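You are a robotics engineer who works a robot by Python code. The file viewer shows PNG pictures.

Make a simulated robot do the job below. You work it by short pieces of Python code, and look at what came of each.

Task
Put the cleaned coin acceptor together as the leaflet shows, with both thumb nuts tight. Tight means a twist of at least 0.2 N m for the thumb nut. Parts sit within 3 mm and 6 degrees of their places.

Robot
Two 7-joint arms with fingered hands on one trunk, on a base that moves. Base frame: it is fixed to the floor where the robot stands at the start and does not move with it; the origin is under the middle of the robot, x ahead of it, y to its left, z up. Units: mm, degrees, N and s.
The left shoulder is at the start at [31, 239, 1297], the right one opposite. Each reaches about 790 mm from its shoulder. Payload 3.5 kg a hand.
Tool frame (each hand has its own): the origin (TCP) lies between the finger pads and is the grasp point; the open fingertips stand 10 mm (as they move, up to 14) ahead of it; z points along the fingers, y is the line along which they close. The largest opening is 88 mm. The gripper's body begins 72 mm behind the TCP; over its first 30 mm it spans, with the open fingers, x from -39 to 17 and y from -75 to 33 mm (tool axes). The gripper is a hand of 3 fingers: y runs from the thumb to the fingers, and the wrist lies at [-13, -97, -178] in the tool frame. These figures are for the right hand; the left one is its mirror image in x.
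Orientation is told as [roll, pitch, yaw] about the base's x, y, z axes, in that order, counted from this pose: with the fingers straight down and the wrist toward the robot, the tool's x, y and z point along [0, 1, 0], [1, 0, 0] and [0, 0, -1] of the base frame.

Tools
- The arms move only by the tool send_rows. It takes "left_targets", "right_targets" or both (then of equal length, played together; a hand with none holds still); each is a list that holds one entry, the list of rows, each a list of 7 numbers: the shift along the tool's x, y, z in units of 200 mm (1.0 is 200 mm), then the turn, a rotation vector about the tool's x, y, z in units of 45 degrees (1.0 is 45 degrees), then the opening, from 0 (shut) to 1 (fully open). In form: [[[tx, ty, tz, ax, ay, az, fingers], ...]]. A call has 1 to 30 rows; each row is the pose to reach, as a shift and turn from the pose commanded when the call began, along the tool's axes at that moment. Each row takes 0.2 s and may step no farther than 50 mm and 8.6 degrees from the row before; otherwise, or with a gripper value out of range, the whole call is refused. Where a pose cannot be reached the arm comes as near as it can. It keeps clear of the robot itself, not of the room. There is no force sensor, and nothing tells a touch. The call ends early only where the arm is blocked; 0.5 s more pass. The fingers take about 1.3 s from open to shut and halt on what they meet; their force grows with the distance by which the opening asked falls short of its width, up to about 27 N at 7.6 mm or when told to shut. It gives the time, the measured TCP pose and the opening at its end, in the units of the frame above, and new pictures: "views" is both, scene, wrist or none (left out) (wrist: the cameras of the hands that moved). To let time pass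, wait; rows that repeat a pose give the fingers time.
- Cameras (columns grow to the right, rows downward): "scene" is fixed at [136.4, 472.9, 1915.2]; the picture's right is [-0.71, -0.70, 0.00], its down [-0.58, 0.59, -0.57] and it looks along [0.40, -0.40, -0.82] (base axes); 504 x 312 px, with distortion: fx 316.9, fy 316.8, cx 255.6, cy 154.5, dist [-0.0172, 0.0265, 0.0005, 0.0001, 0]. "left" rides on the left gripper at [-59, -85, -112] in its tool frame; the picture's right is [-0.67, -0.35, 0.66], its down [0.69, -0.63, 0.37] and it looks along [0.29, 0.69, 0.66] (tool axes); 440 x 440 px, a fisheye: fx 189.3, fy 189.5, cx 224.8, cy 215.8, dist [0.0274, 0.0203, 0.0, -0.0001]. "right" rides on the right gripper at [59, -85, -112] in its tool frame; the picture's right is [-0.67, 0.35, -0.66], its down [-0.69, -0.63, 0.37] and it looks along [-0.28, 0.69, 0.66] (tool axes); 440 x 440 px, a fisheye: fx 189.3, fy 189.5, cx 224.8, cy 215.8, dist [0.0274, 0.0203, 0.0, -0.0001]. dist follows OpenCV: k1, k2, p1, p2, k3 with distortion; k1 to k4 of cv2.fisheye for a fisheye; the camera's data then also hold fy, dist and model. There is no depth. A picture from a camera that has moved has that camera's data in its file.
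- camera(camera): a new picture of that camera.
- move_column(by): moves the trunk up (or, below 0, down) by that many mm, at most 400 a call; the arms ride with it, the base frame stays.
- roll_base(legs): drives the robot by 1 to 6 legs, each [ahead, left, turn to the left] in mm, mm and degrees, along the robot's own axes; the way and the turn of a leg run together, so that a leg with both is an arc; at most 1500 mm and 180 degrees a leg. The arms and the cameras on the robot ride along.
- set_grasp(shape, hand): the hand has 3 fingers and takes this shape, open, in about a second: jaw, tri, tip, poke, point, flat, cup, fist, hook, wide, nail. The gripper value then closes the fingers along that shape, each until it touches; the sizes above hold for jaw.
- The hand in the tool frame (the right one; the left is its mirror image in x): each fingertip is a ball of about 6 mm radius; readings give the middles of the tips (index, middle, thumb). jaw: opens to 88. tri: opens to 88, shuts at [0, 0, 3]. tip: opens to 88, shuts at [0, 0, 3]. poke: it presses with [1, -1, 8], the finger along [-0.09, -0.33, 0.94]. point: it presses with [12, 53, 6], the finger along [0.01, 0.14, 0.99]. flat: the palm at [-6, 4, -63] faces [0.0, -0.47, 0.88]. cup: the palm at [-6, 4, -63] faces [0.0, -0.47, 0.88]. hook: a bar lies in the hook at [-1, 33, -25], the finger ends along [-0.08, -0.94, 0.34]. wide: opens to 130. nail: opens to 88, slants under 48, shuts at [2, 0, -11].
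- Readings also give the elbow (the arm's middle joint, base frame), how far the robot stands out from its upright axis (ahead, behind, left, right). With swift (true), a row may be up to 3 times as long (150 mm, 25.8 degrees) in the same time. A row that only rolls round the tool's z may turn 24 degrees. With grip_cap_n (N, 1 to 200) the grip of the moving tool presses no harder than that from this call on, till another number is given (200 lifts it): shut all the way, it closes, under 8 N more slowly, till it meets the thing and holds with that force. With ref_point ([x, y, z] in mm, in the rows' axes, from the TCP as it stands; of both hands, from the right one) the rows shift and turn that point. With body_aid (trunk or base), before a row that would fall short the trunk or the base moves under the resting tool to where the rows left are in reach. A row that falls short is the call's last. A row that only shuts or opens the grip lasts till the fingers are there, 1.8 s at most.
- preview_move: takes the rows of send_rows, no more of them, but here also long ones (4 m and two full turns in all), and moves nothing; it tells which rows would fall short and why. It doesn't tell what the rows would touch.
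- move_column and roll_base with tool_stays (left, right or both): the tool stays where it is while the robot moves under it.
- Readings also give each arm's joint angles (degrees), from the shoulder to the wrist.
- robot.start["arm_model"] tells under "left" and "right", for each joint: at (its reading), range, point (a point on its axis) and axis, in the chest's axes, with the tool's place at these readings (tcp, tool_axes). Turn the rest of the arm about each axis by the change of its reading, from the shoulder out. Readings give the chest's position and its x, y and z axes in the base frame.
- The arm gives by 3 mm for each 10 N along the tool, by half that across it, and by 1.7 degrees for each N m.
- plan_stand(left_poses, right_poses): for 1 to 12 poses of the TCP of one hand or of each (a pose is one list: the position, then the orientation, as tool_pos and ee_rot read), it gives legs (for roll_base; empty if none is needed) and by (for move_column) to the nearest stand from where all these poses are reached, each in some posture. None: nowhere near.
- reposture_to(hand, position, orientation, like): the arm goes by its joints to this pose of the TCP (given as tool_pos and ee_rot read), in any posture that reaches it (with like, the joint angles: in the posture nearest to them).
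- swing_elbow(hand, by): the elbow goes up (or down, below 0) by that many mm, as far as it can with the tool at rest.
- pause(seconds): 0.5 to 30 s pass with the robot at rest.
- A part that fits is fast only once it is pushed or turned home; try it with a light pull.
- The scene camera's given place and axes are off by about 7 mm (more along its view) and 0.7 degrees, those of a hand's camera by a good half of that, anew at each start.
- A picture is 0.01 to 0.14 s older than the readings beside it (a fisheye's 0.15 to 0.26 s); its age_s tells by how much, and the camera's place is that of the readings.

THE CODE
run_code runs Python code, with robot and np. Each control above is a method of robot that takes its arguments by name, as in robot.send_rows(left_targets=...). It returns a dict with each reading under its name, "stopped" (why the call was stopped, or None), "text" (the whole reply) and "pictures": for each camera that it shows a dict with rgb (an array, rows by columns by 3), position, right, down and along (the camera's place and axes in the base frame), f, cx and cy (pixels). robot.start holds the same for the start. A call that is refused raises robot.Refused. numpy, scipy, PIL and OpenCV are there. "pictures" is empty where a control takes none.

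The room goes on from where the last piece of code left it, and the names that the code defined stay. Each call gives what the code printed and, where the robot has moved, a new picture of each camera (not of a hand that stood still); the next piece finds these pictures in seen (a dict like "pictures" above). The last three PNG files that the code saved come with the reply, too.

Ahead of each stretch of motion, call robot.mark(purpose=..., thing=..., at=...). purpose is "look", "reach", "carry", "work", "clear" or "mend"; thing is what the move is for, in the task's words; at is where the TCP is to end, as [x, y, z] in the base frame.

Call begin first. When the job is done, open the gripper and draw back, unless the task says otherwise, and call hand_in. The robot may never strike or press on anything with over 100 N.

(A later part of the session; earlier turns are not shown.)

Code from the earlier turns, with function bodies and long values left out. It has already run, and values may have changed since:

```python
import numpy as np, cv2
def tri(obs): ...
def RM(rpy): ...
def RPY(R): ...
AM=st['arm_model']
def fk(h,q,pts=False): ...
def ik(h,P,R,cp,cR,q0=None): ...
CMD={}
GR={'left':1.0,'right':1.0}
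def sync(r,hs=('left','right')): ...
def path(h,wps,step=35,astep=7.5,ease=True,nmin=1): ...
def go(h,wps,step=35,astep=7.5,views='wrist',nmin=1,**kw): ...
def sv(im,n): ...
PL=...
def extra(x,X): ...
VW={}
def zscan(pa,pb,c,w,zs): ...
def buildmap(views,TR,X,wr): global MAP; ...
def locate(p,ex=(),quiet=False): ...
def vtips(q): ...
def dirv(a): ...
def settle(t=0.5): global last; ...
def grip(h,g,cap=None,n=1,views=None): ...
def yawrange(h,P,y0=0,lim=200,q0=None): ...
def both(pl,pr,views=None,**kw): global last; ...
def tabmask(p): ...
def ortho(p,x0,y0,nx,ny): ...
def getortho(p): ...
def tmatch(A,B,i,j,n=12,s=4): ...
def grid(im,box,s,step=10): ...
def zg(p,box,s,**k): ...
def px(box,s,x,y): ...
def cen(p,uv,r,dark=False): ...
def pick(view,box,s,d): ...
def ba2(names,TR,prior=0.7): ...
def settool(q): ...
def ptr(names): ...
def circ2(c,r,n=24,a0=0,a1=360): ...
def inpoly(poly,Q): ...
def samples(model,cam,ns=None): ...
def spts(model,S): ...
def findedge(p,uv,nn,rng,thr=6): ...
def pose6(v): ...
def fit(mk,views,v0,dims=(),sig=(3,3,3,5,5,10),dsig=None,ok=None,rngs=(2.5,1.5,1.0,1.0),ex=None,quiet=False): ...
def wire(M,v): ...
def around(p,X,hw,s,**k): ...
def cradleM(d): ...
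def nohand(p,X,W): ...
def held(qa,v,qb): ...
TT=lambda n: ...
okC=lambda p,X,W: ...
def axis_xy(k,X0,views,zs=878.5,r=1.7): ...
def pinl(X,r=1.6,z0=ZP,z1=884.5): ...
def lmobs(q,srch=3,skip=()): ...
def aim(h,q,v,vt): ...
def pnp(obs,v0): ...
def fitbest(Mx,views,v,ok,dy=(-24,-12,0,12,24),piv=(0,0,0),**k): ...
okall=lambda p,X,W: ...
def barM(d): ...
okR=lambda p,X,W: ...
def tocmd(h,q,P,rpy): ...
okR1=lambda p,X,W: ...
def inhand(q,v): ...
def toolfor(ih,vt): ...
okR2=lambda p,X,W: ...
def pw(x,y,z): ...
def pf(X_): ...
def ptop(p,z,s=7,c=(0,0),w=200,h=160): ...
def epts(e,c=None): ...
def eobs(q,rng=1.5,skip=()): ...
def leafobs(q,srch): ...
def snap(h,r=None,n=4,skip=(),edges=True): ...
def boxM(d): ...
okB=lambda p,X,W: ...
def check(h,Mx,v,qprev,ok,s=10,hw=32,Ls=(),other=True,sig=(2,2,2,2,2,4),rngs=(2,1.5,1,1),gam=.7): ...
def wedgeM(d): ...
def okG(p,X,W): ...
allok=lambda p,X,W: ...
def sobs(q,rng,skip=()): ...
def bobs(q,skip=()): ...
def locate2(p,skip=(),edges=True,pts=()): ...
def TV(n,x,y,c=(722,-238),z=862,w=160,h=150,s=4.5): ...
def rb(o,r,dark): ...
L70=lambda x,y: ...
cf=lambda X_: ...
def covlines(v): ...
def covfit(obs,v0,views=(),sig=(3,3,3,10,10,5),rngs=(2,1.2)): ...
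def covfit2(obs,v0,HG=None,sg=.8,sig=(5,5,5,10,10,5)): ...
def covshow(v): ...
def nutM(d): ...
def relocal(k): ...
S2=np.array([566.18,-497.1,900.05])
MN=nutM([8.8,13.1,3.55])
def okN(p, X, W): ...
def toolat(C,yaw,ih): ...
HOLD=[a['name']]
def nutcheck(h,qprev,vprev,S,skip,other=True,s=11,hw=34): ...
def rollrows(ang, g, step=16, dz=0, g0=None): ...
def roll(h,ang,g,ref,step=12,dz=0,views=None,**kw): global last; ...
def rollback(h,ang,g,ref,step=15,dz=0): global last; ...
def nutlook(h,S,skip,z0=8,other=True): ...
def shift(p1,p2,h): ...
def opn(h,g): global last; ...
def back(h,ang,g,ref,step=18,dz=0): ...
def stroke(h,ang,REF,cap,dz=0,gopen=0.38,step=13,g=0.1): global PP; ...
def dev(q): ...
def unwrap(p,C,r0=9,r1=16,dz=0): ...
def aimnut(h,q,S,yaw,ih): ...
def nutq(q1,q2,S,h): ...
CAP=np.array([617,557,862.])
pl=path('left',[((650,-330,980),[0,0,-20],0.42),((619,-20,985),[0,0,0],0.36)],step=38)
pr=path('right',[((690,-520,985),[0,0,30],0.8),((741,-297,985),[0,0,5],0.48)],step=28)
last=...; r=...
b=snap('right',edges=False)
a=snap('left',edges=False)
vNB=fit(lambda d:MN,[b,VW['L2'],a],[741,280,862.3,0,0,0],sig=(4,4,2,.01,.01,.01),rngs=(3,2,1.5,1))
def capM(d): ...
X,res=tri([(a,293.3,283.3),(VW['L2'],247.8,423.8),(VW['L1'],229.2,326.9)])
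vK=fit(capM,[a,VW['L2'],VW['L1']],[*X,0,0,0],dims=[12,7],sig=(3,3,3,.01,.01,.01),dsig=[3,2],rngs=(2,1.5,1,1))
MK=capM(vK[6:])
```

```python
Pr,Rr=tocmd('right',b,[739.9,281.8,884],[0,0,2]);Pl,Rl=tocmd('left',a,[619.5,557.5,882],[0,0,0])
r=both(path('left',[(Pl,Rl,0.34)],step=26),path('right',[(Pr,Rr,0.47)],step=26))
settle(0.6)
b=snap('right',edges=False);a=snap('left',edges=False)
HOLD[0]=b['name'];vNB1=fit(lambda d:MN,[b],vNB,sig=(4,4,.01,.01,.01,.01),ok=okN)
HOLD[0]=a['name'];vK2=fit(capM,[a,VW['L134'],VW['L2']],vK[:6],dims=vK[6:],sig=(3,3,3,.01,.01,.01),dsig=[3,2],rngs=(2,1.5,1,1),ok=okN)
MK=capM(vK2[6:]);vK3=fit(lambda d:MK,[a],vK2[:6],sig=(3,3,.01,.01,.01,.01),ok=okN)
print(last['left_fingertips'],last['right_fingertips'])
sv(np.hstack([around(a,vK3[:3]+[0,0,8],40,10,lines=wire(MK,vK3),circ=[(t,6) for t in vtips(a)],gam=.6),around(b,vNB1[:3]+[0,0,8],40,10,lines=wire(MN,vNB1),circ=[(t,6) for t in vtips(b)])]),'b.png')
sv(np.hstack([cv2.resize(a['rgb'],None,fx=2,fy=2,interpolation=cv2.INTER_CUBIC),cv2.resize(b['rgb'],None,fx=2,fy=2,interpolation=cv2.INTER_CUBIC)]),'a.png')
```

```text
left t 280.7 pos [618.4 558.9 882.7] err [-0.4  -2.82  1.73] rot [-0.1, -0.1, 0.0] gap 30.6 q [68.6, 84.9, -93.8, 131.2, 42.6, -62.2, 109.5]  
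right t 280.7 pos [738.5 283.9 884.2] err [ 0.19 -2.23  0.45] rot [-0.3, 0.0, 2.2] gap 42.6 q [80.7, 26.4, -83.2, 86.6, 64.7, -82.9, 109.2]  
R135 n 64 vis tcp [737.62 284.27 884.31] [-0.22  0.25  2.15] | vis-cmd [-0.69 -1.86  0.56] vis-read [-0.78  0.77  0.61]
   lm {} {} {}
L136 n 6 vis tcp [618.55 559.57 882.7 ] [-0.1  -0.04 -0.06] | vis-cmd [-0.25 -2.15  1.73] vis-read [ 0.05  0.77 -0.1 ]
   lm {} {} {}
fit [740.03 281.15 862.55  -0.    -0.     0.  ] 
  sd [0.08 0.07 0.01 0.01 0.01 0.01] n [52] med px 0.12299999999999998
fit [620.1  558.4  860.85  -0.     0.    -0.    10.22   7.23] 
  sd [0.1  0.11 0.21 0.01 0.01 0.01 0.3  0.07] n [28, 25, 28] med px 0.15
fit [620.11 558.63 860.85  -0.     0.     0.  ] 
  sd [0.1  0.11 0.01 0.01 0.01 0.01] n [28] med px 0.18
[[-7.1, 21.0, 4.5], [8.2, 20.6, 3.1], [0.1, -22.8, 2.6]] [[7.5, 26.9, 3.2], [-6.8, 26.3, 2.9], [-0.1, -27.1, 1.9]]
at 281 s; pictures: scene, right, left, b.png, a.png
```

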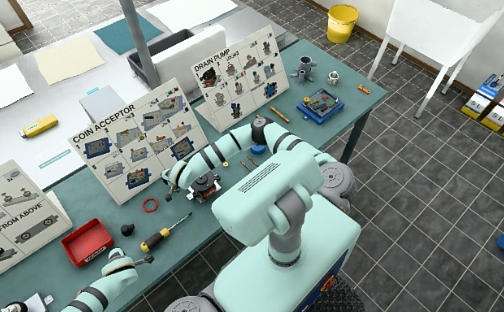

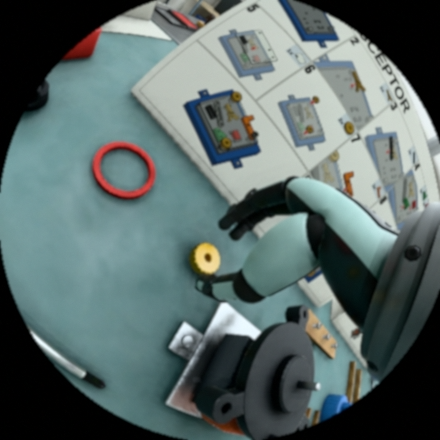

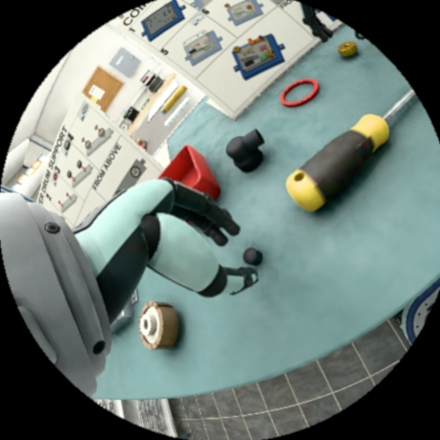

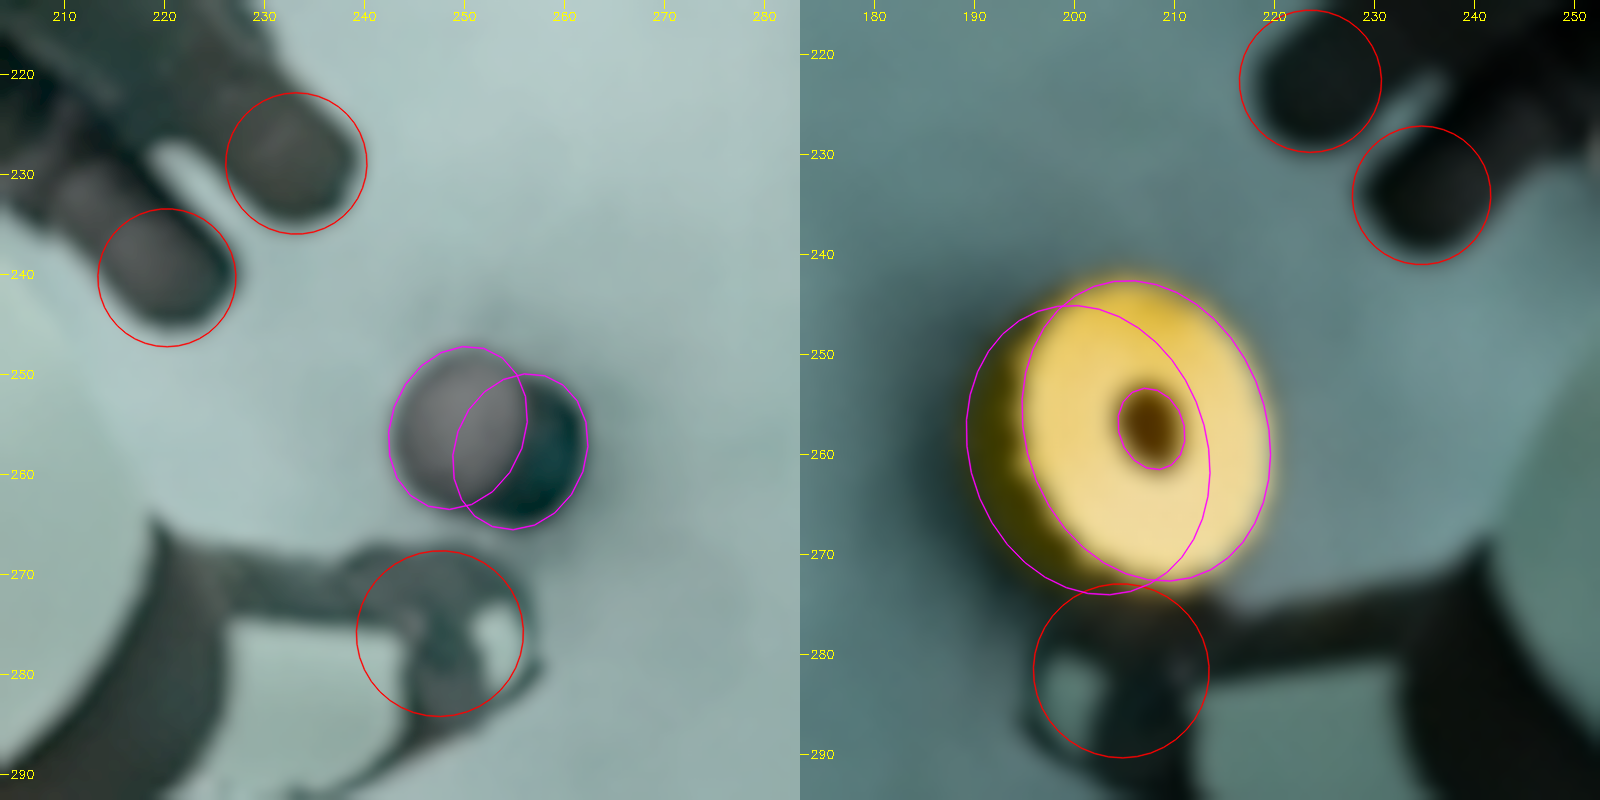

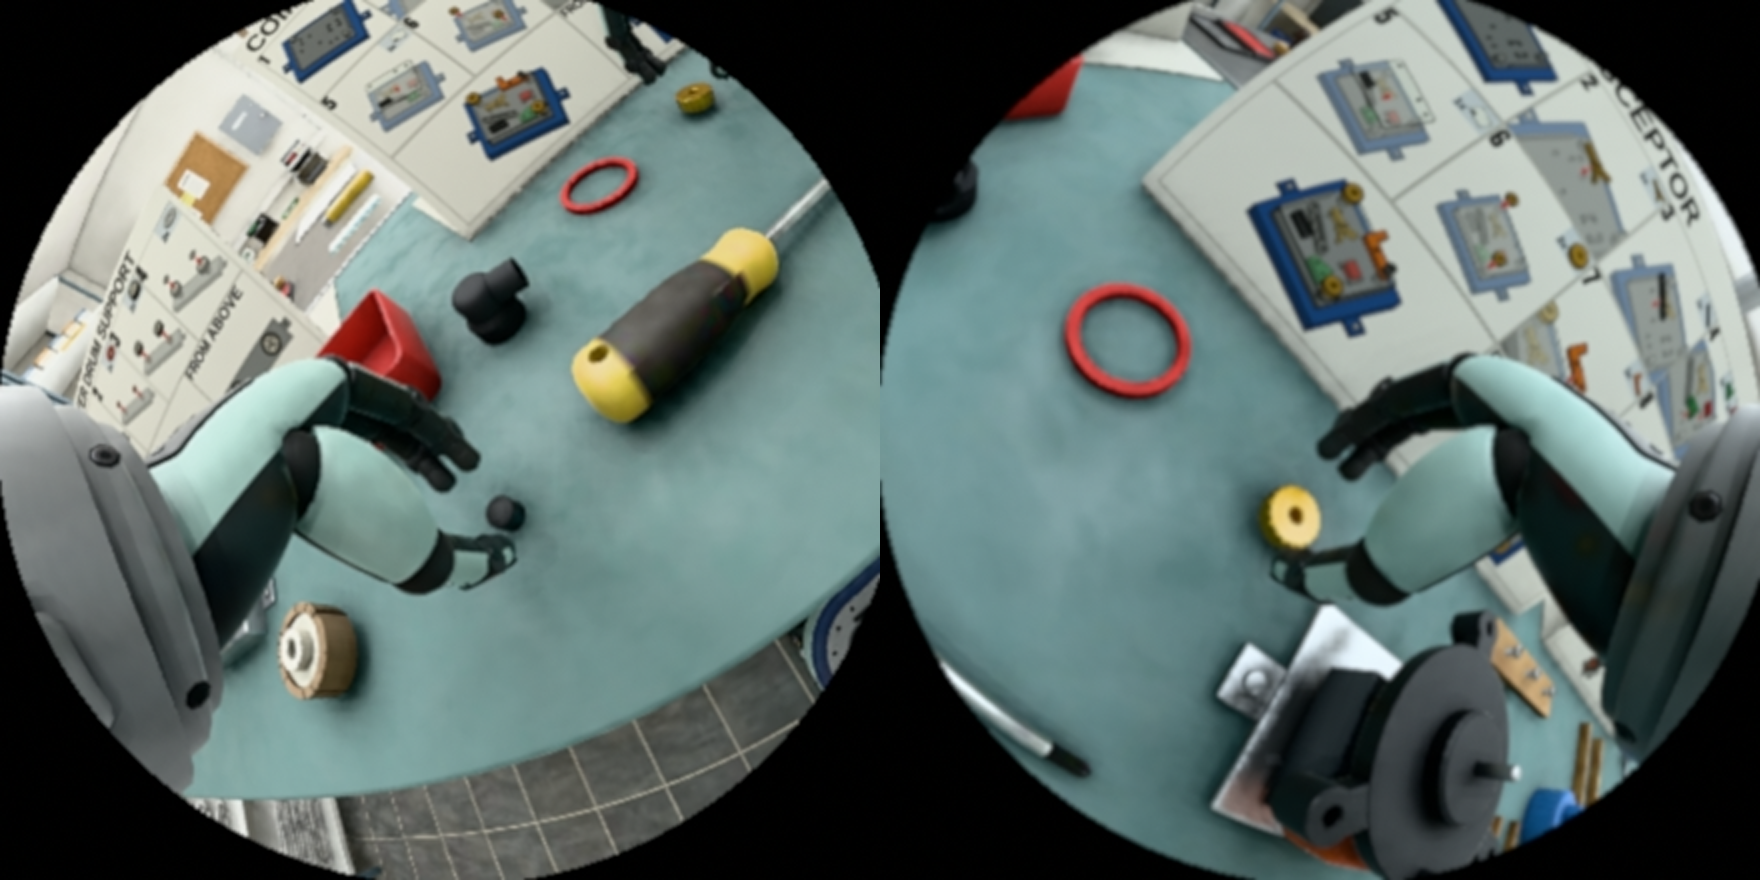

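```python
Pr,Rr=tocmd('right',b,[739.2,281.4,862.6],[0,0,2]);Pl,Rl=tocmd('left',a,[619.3,557.6,861.4],[0,0,0])
r=both(path('left',[((Pl[0],Pl[1],Pl[2]+10),Rl,0.33),(Pl,Rl,0.3)],step=10),path('right',[((Pr[0],Pr[1],Pr[2]+10),Rr,0.46),(Pr,Rr,0.44)],step=10))
r=both([(*CMD['left'],0.0)],[(*CMD['right'],0.1)],grip_cap_n=10)
settle(0.9)
b=snap('right',edges=False);a=snap('left',edges=False)
HOLD[0]=b['name'];vNB2=fit(lambda d:MN,[b],vNB1,sig=(2,2,.01,2,2,.01),ok=okN)
HOLD[0]=a['name'];vK4=fit(lambda d:MK,[a],vK3,sig=(2,2,.01,2,2,.01),ok=okN)
print(last['left_fingertips'],last['left_finger_gap'],last['right_fingertips'],last['right_finger_gap'])
print('in hand',inhand(a,vK4)[0],inhand(b,vNB2)[0])
sv(np.hstack([around(a,vK4[:3],32,12,lines=wire(MK,vK4),gam=.55),around(b,vNB2[:3],32,12,lines=wire(MN,vNB2))]),'b.png')
```

```text
left t 283.0 pos [619.5 556.8 861.9] err [-0.05 -2.95  2.23] rot [-0.1, -0.1, 0.0] gap 25.9 q [66.7, 81.9, -95.5, 128.3, 38.2, -61.3, 111.8]  
right t 283.0 pos [741.2 281.  863. ] err [ 1.31 -2.26  0.96] rot [0.1, -0.3, 2.1] gap 39.0 q [78.1, 25.2, -84.1, 83.9, 60.8, -79.7, 108.3]  
left t 284.5 pos [619.8 557.2 862.1] err [ 0.25 -2.55  2.43] rot [-0.1, -0.1, 0.0] gap 6.3 q [66.8, 82.0, -95.5, 128.3, 38.3, -61.2, 111.7]  
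right t 284.5 pos [741.2 281.1 862.9] err [ 1.31 -2.16  0.86] rot [0.1, -0.3, 2.1] gap 19.4 q [78.1, 25.2, -84.2, 83.9, 60.8, -79.7, 108.3]  
R137 n 61 vis tcp [740.29 282.29 862.67] [ 0.09 -0.07  2.17] | vis-cmd [ 0.41 -0.97  0.63] vis-read [-1.01  1.19 -0.23]
   lm {} {} {}
L138 n 4 vis tcp [619.19 558.44 861.63] [-0.16 -0.03  0.1 ] | vis-cmd [-0.36 -1.32  1.96] vis-read [-0.61  1.24 -0.47]
   lm {} {} {}
fit [741.9  281.67 862.55  -1.65  -0.27  -0.  ] 
  sd [0.12 0.08 0.01 0.81 1.29 0.01] n [30] med px 0.10200000000000001
fit [620.43 558.45 860.85  -0.11  -0.08   0.  ] 
  sd [0.46 0.31 0.01 1.98 1.99 0.01] n [4] med px 0.069
[[-8.0, 7.1, 2.7], [8.9, 7.1, 3.0], [0.3, -9.9, 1.6]] 7.7 [[7.0, 14.9, 2.7], [-8.1, 14.6, 2.7], [0.6, -16.3, 2.6]] 19.4
in hand [0.01 1.25 0.78] [-0.68  1.58  0.13]
at 285 s; pictures: scene, right, left, b.png
```

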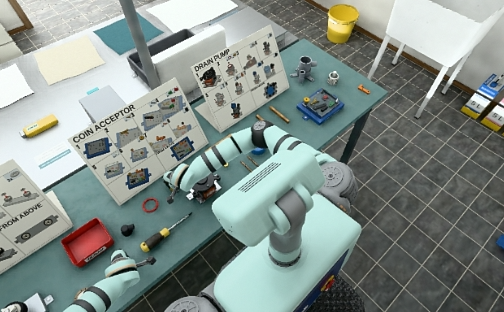

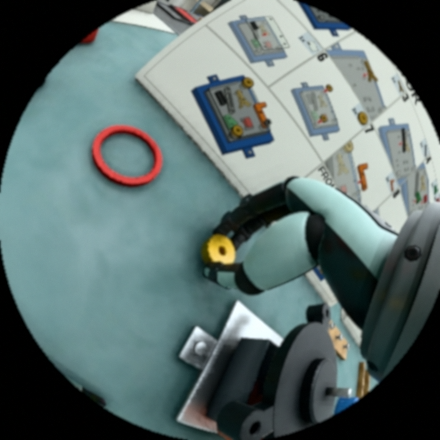

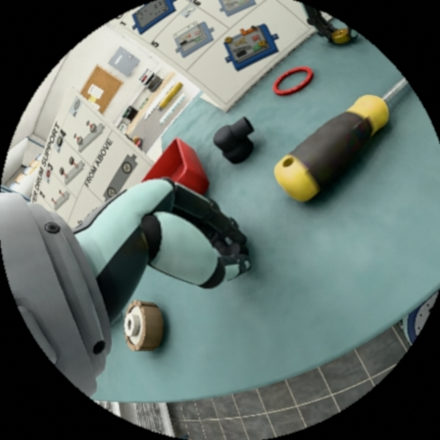

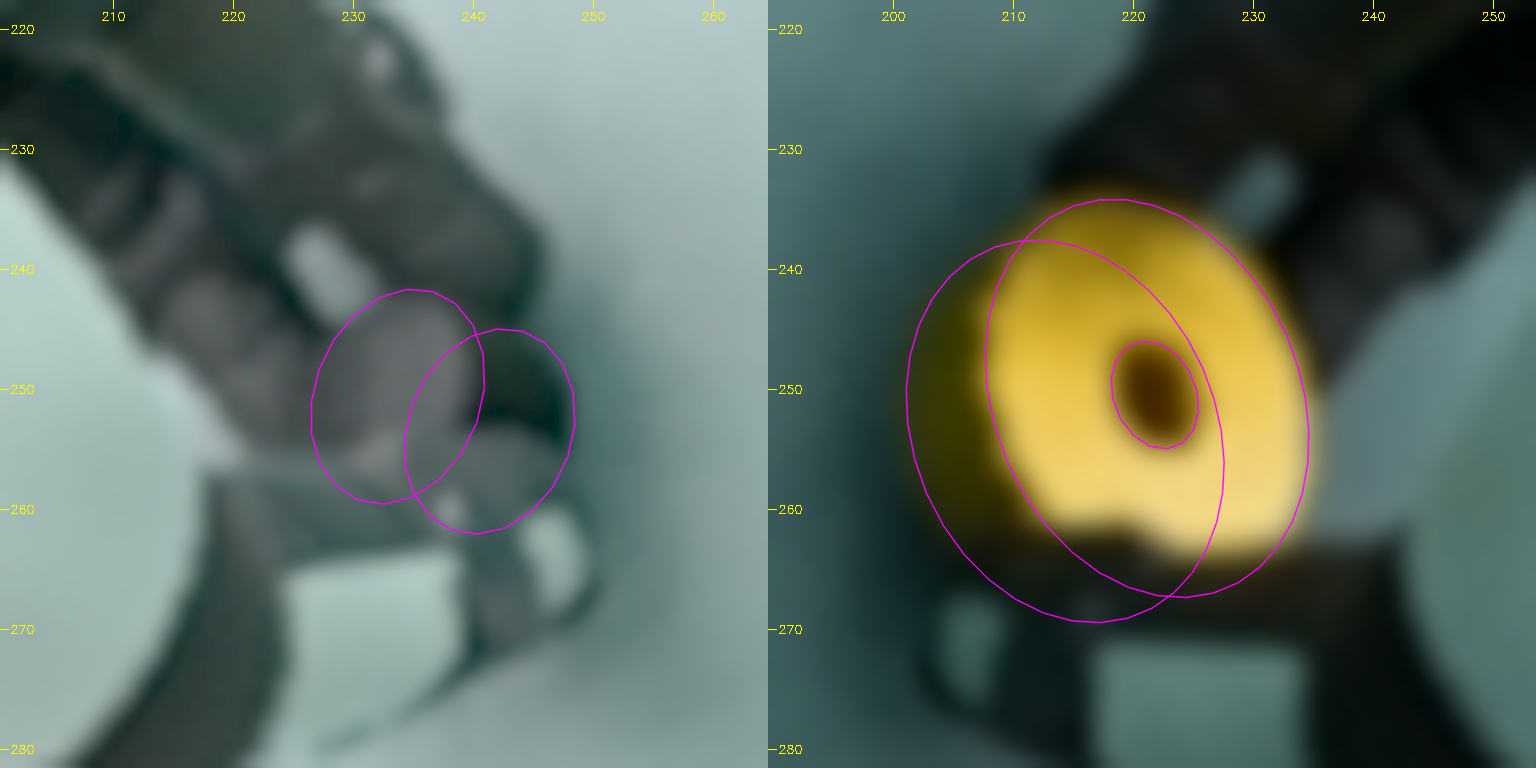

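```python
bB=b;aK=a;ihB=inhand(b,vNB2)[0]
robot.mark(purpose='carry',thing='second thumb nut and cap',at=[566,-497,906])
Pl,Pr=CMD['left'][0],CMD['right'][0]
r=both(path('left',[(Pl+[0,0,120],None)],step=24),path('right',[(Pr+[0,0,120],None)],step=24))
settle(0.5)
b=snap('right',edges=False);a=snap('left',edges=False)
print(last['left_fingertips'],last['left_finger_gap'],last['right_fingertips'],last['right_finger_gap'])
vk=held((aK['TP'],aK['TR']),vK4,(a['TP'],a['TR']));vn=held((bB['TP'],bB['TR']),vNB2,(b['TP'],b['TR']))
sv(np.hstack([around(a,vk[:3],32,12,lines=wire(MK,vk),gam=.55),around(b,vn[:3],32,12,lines=wire(MN,vn))]),'b.png')
```

```text
left t 287.1 pos [620.7 559.8 980.5] err [1.15 0.05 0.83] rot [-0.1, -0.1, 0.0] gap 7.5 q [82.1, 94.8, -89.5, 137.8, 65.4, -65.8, 98.7]  
right t 287.1 pos [741.4 280.6 982.7] err [ 1.51 -2.66  0.66] rot [0.2, -0.3, 2.1] gap 19.4 q [89.6, 31.9, -78.1, 92.7, 78.0, -90.9, 109.1]  
R139 n 52 vis tcp [741.47 282.4  982.99] [ 0.01 -0.27  2.18] | vis-cmd [ 1.58 -0.86  0.95] vis-read [ 0.07  1.3  -0.01]
   lm {} {} {}
L140 n 47 vis tcp [619.2 558.7 980.4] [-0.07 -0.06  0.08] | vis-cmd [-0.35 -1.05  0.73] vis-read [-0.8  0.3  0.6]
   lm {} {} {}
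[[-8.0, 7.1, 2.7], [8.9, 7.1, 3.0], [0.3, -9.9, 1.6]] 7.5 [[7.6, 14.9, 3.2], [-7.3, 13.8, 3.2], [0.6, -16.3, 2.6]] 18.6
at 288 s; pictures: scene, right, left, b.png
```

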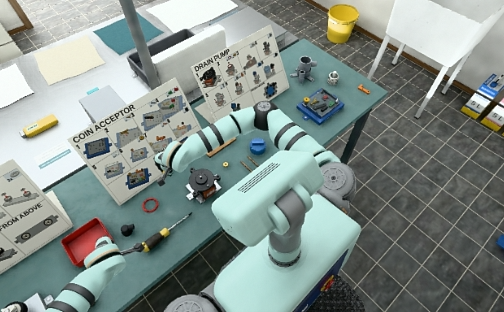

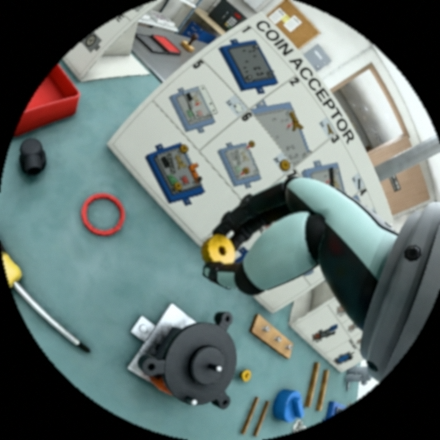

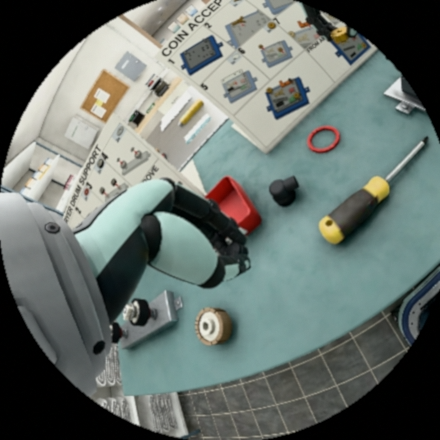

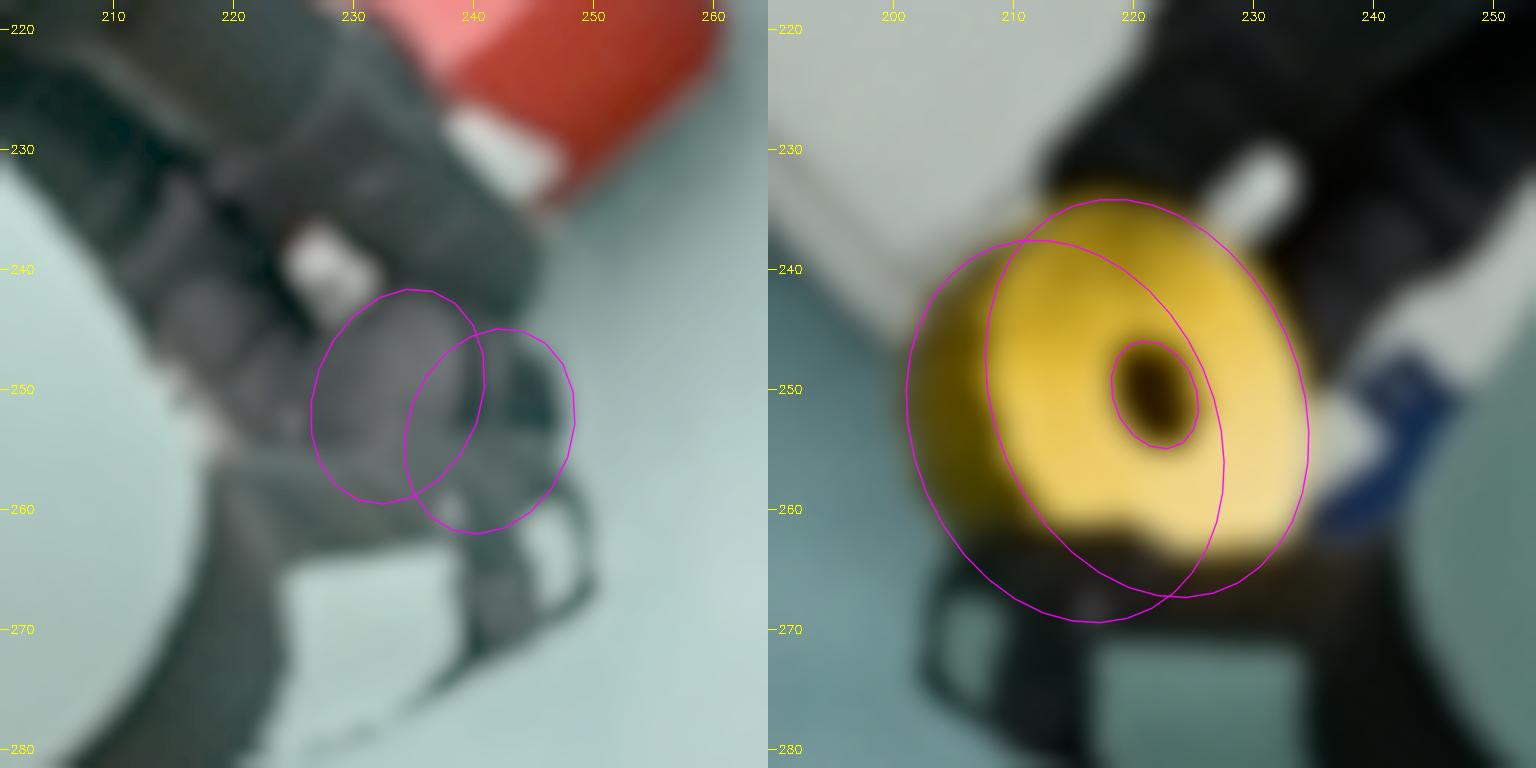

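```python
print(PL['leafA'],PL['leafB'])
r=robot.roll_base(legs=[[4,-588,0]]);last=r;print(r['text']);sync(r)
sv(np.hstack([cv2.resize(np.rot90(VW['R137']['rgb'][55:165,185:295]),None,fx=8,fy=8,interpolation=cv2.INTER_LANCZOS4),cv2.resize(VW['L2']['rgb'][40:170,270:410],None,fx=6.77,fy=6.77,interpolation=cv2.INTER_LANCZOS4)[:880]]),'a.png')
```

```text
(array([ 982.31,  454.82, 1121.91]), array([-0.03, -1.  , -0.  ]), array([-0.5 ,  0.02, -0.86]), 395, 305) (array([ 970.64,  -55.26, 1117.68]), array([-0.05, -1.  ,  0.01]), array([-0.5 ,  0.02, -0.86]), 395, 305)
t: 291.1
left_tool_pos: [611.5, -24.8, 980.2]
left_ee_rot: [-0.2, -0.1, 0.0]
left_finger_gap: 7.5
left_shape: tri
left_fingertips: [[-7.0, 8.0, 2.8], [8.9, 7.1, 3.0], [-1.1, -9.6, 2.1]]
left_joint angles: [82.0, 94.7, -89.6, 137.8, 65.2, -65.9, 98.9]
left_elbow: [361.2, 206.1, 1265.3]
right_tool_pos: [733.3, -302.1, 982.5]
right_ee_rot: [0.0, -0.3, 2.1]
right_finger_gap: 18.0
right_shape: tri
right_fingertips: [[7.6, 14.9, 3.2], [-7.3, 13.8, 3.2], [0.6, -16.3, 2.6]]
right_joint angles: [89.7, 31.8, -78.1, 92.7, 78.0, -91.0, 109.2]
right_elbow: [545.8, -594.2, 1194.8]
trunk travel left (down, up): [-266.0, 189.0]
robot x, y, heading: [189.1, -305.8, -1.3]
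stands out: [591.0, 247.0, 591.0, 335.0]
chest position: [191.1, -302.3, 1190.1]
chest axes: [[0.995, -0.0209, -0.0981], [0.0208, 0.9998, -0.003], [0.0982, 0.0009, 0.9952]]
at 291 s; pictures: scene, right, left, a.png
```

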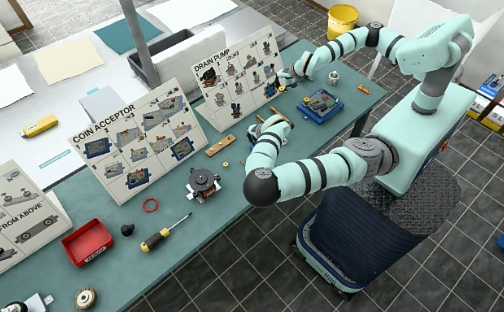

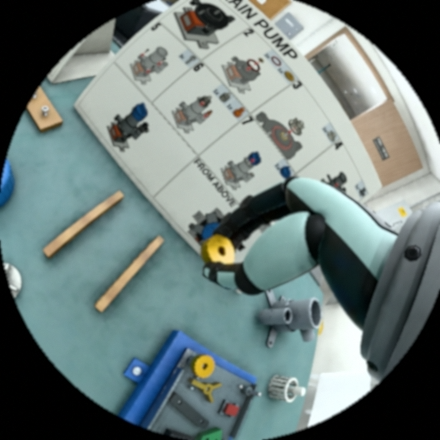

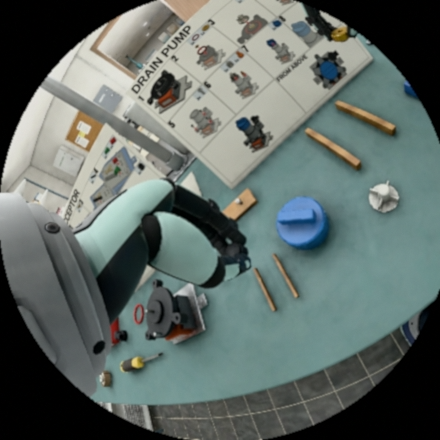

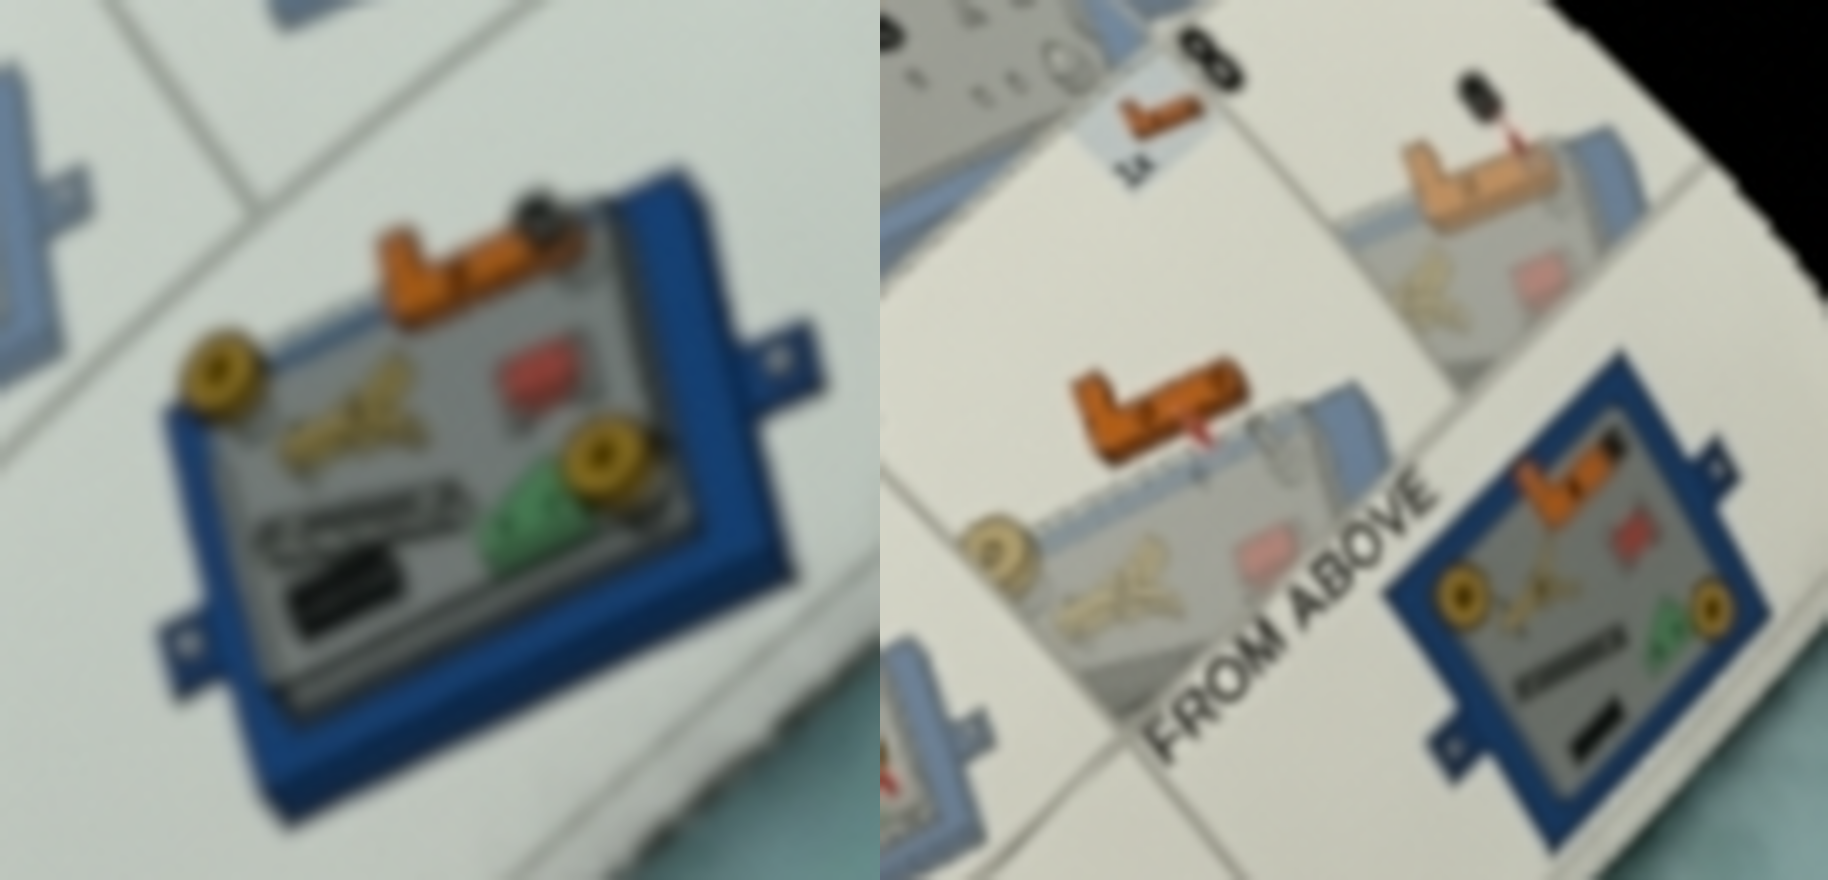

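```python
cp=np.array(last['chest position']);cR=np.array(last['chest axes']).T
print(AM['right']['range'])
q=np.array(last['right_joint angles']);P0=CMD['right'][0]
for f in np.linspace(0,1,12):
    q,e=ik('right',P0*(1-f)+f*(S2+[0,0,40]),RM([0,0,200*f]),cp,cR,q)
    print(round(200*f),q.round(),round(e,1))
for yaw in range(220,-61,-20):
    q,e=ik('right',S2+[0,0,7],RM([0,0,yaw]),cp,cR,q);P_,R_,pts=fk('right',q,True);print(yaw,q.round(),round(e,1),(cR@pts[3]+cp).round(),(cR@pts[5]+cp).round())
for k in ['R60','R62','R12','R14','R16']: print(k,VW[k]['P'],RPY(VW[k]['R']),VW[k]['q'])
```

```text
[[-66.0, 170.0], [-23.0, 147.0], [-147.0, 147.0], [2.0, 144.0], [-164.0, 164.0], [-164.0, 164.0], [-172.0, 172.0]]
0 [ 90.  31. -78.  91.  79. -92. 111.] 0.0
18 [ 85.  39. -76.  99.  75. -79.  89.] 0.0
36 [ 81.  45. -73. 102.  78. -67.  62.] 0.0
55 [ 76.  49. -69. 102.  90. -60.  32.] 0.0
73 [ 71.  51. -63. 100. 106. -64.   3.] 0.0
91 [ 68.  50. -59.  96. 122. -74. -20.] 0.0
109 [ 68.  49. -58.  92. 134. -87. -36.] 0.0
127 [  69.   48.  -59.   89.  144. -100.  -47.] 0.0
145 [  70.   47.  -61.   88.  152. -113.  -56.] 0.0
164 [  72.   47.  -65.   89.  158. -125.  -64.] 0.0
182 [  74.   48.  -69.   93.  162. -134.  -71.] 0.0
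200 [  75.   49.  -72.   99.  163. -143.  -77.] 0.0
220 [  72.   44.  -74.  100.  158. -152.  -85.] 0.0 [ 505. -678. 1131.] [ 632. -425. 1085.]
200 [  69.   46.  -70.   97.  158. -143.  -78.] 0.0 [ 497. -690. 1126.] [ 653. -452. 1085.]
180 [  66.   49.  -65.   95.  155. -133.  -72.] 0.0 [ 484. -706. 1118.] [ 663. -484. 1085.]
160 [  61.   52.  -60.   96.  150. -121.  -65.] 0.0 [ 466. -727. 1111.] [ 662. -518. 1085.]
140 [  56.   57.  -55.  100.  144. -107.  -58.] 0.0 [ 443. -749. 1106.] [ 649. -550. 1085.]
120 [ 50.  61. -51. 105. 135. -92. -48.] 0.0 [ 417. -771. 1103.] [ 626. -575. 1085.]
100 [ 44.  66. -47. 112. 124. -77. -36.] 0.0 [ 390. -790. 1105.] [ 596. -590. 1085.]
80 [ 39.  69. -45. 120. 109. -65. -17.] 0.0 [ 367. -804. 1108.] [ 562. -595. 1085.]
60 [ 33.  70. -41. 127.  88. -61.  12.] 0.0 [ 348. -810. 1101.] [ 529. -587. 1085.]
40 [ 28.  67. -37. 133.  71. -70.  43.] 0.0 [ 337. -805. 1078.] [ 500. -569. 1085.]
20 [ 27.  61. -37. 137.  61. -88.  73.] 0.0 [ 339. -790. 1049.] [ 479. -542. 1085.]
0 [  28.   52.  -39.  139.   60. -112.  101.] 0.0 [ 352. -763. 1017.] [ 469. -510. 1085.]
-20 [  27.   40.  -37.  137.   68. -144.  130.] 0.0 [ 358. -715.  973.] [ 471. -476. 1085.]
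-40 [  15.    5.  -22.  132.   44. -163.  121.] 0.0 [ 300. -557.  895.] [ 484. -444. 1085.]
-60 [  15.  -10.  -18.  125.   23. -163.  123.] 0.0 [ 296. -482.  900.] [ 507. -419. 1085.]
R60 [ 574.2 -464.4  899.5] [  -0.2   -0.1 -170.4] [  67.4   43.9  -66.9   93.5  156.  -137.9  -72.3]
R62 [ 575.3 -461.1  898.5] [   1.1   -4.2 -167.2] [  72.7   42.   -74.6   89.3  159.9 -137.2  -76.5]
R12 [ 688.5 -577.8  980.6] [ 0.2  0.  34.9] [  34.4   21.1   15.9  108.8   91.9 -136.8   29.5]
R14 [ 689.1 -578.8  980.8] [ 0.2  0.  34.9] [  34.3   21.2   16.   108.7   92.  -136.8   29.4]
R16 [ 689.1 -578.7  980.8] [ 0.2  0.  34.9] [  34.3   21.2   16.   108.7   92.  -136.8   29.4]
at 291 s; pictures: none, as the robot has not moved
```

```python
Pv,Rv=toolat(S2+[0,0,19.0],205,ihB);Pc=Pv-np.array([0,0,0.5])
robot.mark(purpose='carry',thing='second thumb nut',at=[566,-497,906])
pr=path('right',[((660,-410,978),[0,0,70]),((595,-478,962),[0,0,140]),(Pc+[2,2,14],[0,0,192]),(Pc,[0,0,205])],step=30,astep=8.3)
pl=path('left',[((632,-230,965),[0,0,-25]),((640,-303,928),[0,0,-35])],step=22)
pl=[(*CMD['left'],GR['left'])]*(len(pr)-len(pl))+pl;print(len(pr),len(pl))
r=both(pl,pr)
settle(0.6)
SK2=('stud1','stud2')
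a=snap('left',skip=SK2);b=snap('right',skip=SK2);HOLD[0]=b['name']
vp=held((bB['TP'],bB['TR']),vNB2,(b['TP'],b['TR']));print('expected',vp);vp[3:5]=0
vB2=fit(lambda d:MN,[b,a],vp,sig=(2,2,2,3,3,.01),ok=okN)
print('in hand',inhand(b,vB2)[0],'to stud',vB2[:3]-S2,last['right_fingertips'])
SL=[[S2,S2-[0,0,8]],np.c_[circ2(S2,2.6,17,0,359.9),np.full(17,S2[2])]]
sv(np.hstack([around(p,vB2[:3]-[0,0,8],34,11,lines=wire(MN,vB2)+SL,gam=.8) for p in (a,b)]),'b.png')
sv(np.hstack([cv2.resize(a['rgb'],None,fx=2,fy=2,interpolation=cv2.INTER_CUBIC),cv2.resize(b['rgb'],None,fx=2,fy=2,interpolation=cv2.INTER_CUBIC)]),'a.png')
```

```text
26 26
left t 296.7 pos [ 641.1 -308.3  928.5] err [ 1.1 -5.3  0.5] rot [0.1, 0.1, -35.0] gap 7.4 q [86.0, 43.9, -88.4, 114.6, 63.3, -66.7, 89.4]  
right t 296.7 pos [ 569.3 -500.1  920. ] err [ 1.4  -3.05  1.32] rot [-0.1, 0.1, -155.1] gap 18.4 q [77.6, 48.4, -79.3, 98.9, 156.0, -134.4, -88.5]  
L141 n 49 vis tcp [ 641.76 -307.75  928.41] [  0.09  -0.07 -35.01] | vis-cmd [ 1.76 -4.75  0.41] vis-read [ 0.56  0.35 -0.19]
   lm {'post': [0.2, 0.4], 'tabL': [-0.1, 0.2]} {'front': -0.2, 'back': 0.1, 'rwall': -1.3, 'bback': 0.1} {'cradle': 0.1, 'red': 0.22, 'green': 0.33}
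R142 n 0 vis tcp [ 569.25 -501.17  918.74] [  -0.04    0.15 -155.32] | vis-cmd [ 1.35 -4.11  0.06] vis-read [ 0.35 -0.77 -1.56]
   lm {'post': [-0.3, 0.0], 'tabR': [0.1, -0.2], 'stop2_': [-0.1, -0.2], 'piv_': [0.4, 0.1]} {'front': -0.5, 'back': 0.0, 'rshort': 0.1, 'rwall': -0.2, 'lwin': 0.1, 'bback': 0.1} {'cradle': 0.18, 'red': 0.22}
expected [ 567.53 -501.2   918.61   -1.79   -0.06 -157.49]
fit [ 568.12 -501.58  918.69    0.3    -3.07 -157.49] 
  sd [0.1  0.09 0.08 0.45 0.93 0.01] n [28, 42] med px 0.198
in hand [-0.09  1.19  0.05] to stud [ 1.94 -4.48 18.64] [[7.2, 15.4, 3.6], [-7.7, 13.5, 2.7], [0.6, -16.3, 2.6]]
at 297 s; pictures: scene, right, left, b.png, a.png
```

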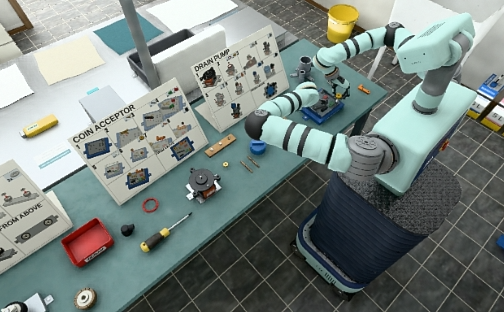

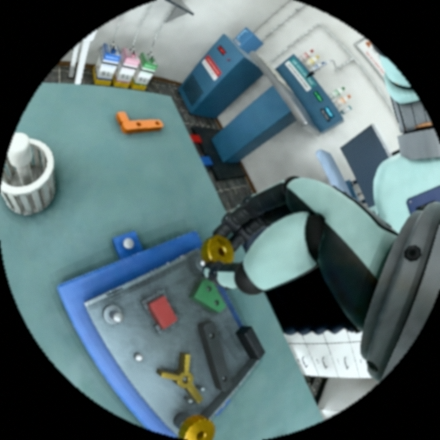

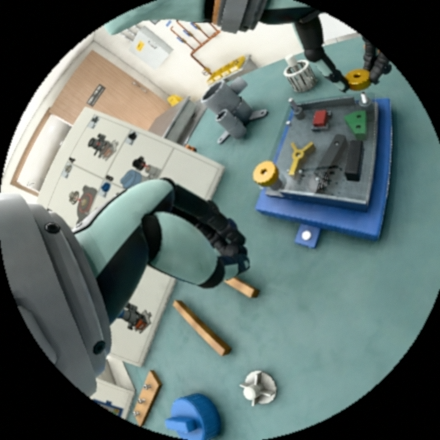

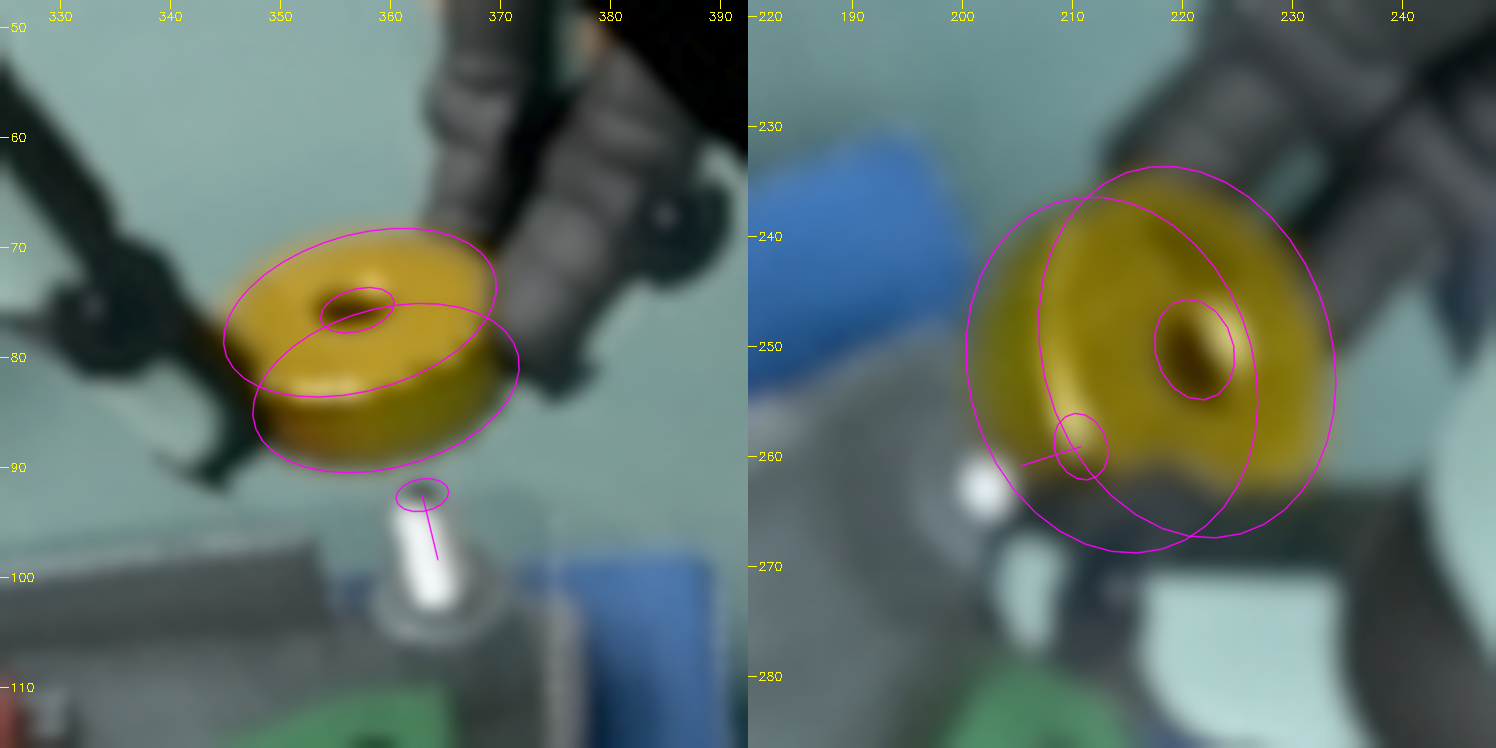

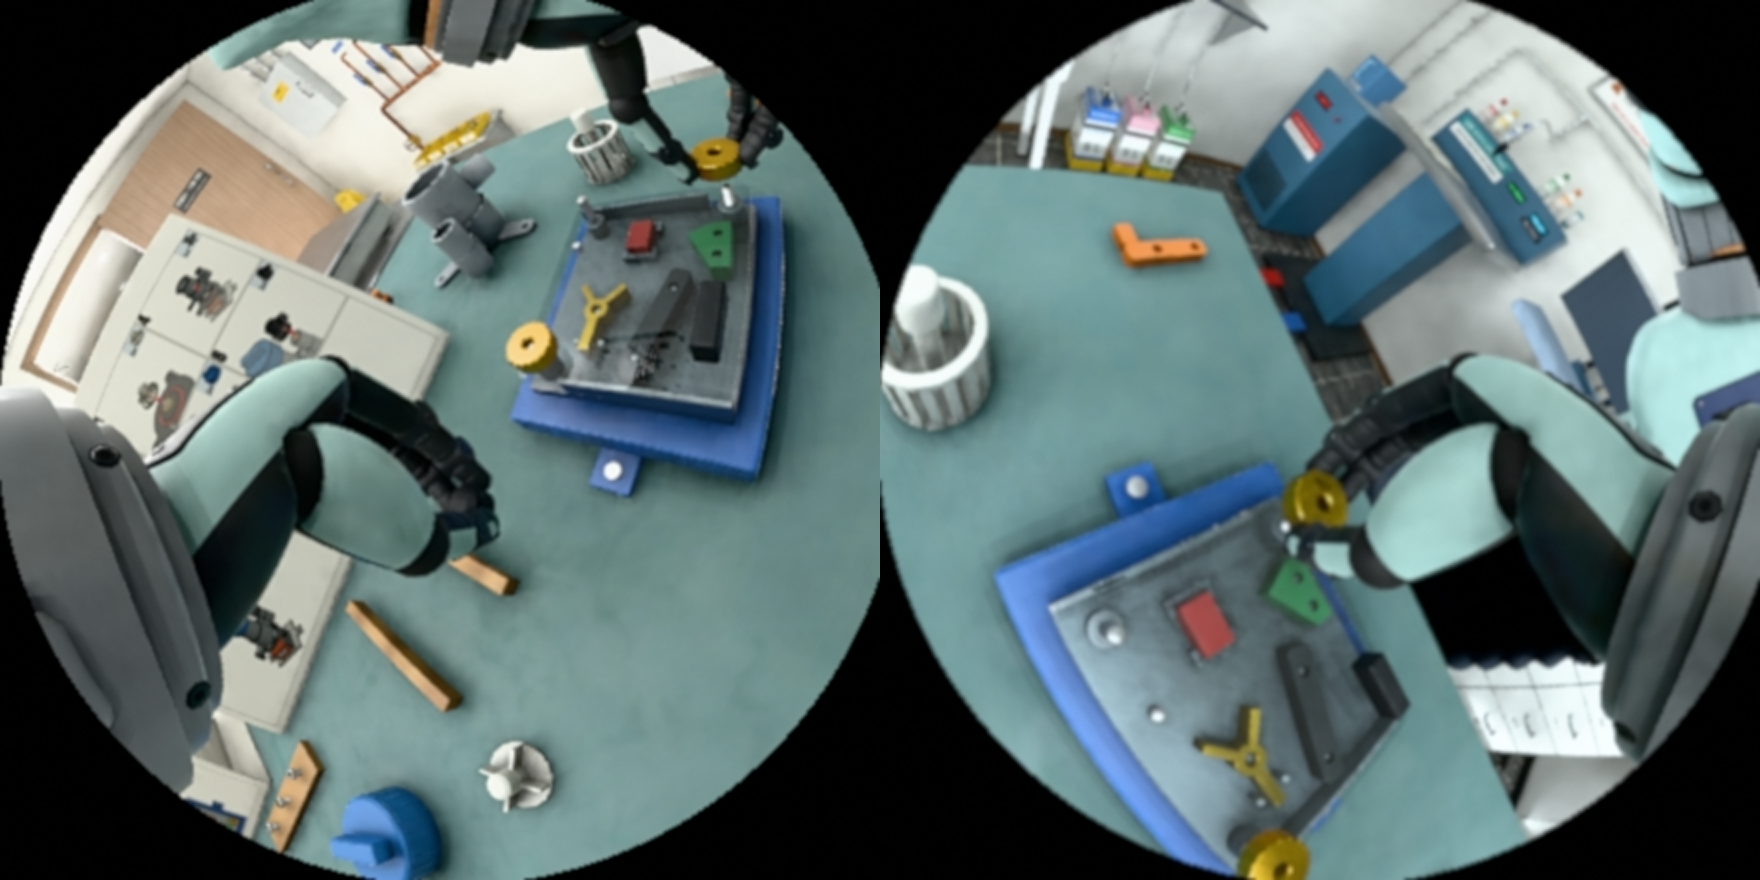

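```python
P,R=CMD['right']
r=go('right',[(P+[-1.8,4.3,-3.4],None)],views=None)
settle(0.6)
b,vB3=nutcheck('right',b,vB2,S2,SK2)
```

```text
right t 297.8 pos [ 566.  -495.3  916.4] err [-0.1  -2.55  1.12] rot [0.0, 0.1, -155.2] gap 18.4 q [77.4, 47.7, -79.3, 99.1, 155.5, -133.9, -88.0]  
R143 n 0 vis tcp [ 567.38 -496.65  915.97] [  -0.09    0.01 -155.22] | vis-cmd [ 1.28 -3.89  0.7 ] vis-read [ 1.48 -1.25 -0.43]
   lm {'post': [-0.3, 0.0], 'tabR': [0.2, -0.1], 'stop2_': [-0.0, -0.4], 'piv_': [0.3, -0.0]} {'front': -0.2, 'back': -0.0, 'rshort': 0.1, 'rwall': -0.1, 'lwin': -0.0, 'bback': 0.0} {'cradle': 0.2, 'red': 0.16}
L144 n 49 vis tcp [ 641.68 -307.67  928.54] [  0.09  -0.07 -35.  ] | vis-cmd [ 1.68 -4.67  0.54] vis-read [ 0.38  0.33 -0.06]
   lm {'post': [0.4, 0.4], 'tabL': [-0.1, 0.1]} {'front': -0.2, 'back': 0.1, 'rwall': -1.3, 'bback': 0.0} {'cradle': 0.16, 'red': 0.14, 'green': 0.35}
expected [ 0.08  0.04 15.88  0.26 -3.21]
fit [ 566.22 -496.96  915.61    0.86   -2.57 -157.39] 
  sd [0.1  0.09 0.08 0.46 0.97 0.01] n [28, 42] med px 0.207
in hand [-0.2   1.18  0.36] to stud [ 0.04  0.14 15.56] tips [[7.2, 15.4, 3.6], [-7.7, 13.5, 2.7], [0.6, -16.3, 2.6]] 18.4
at 298 s; pictures: scene, right, b.png
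```

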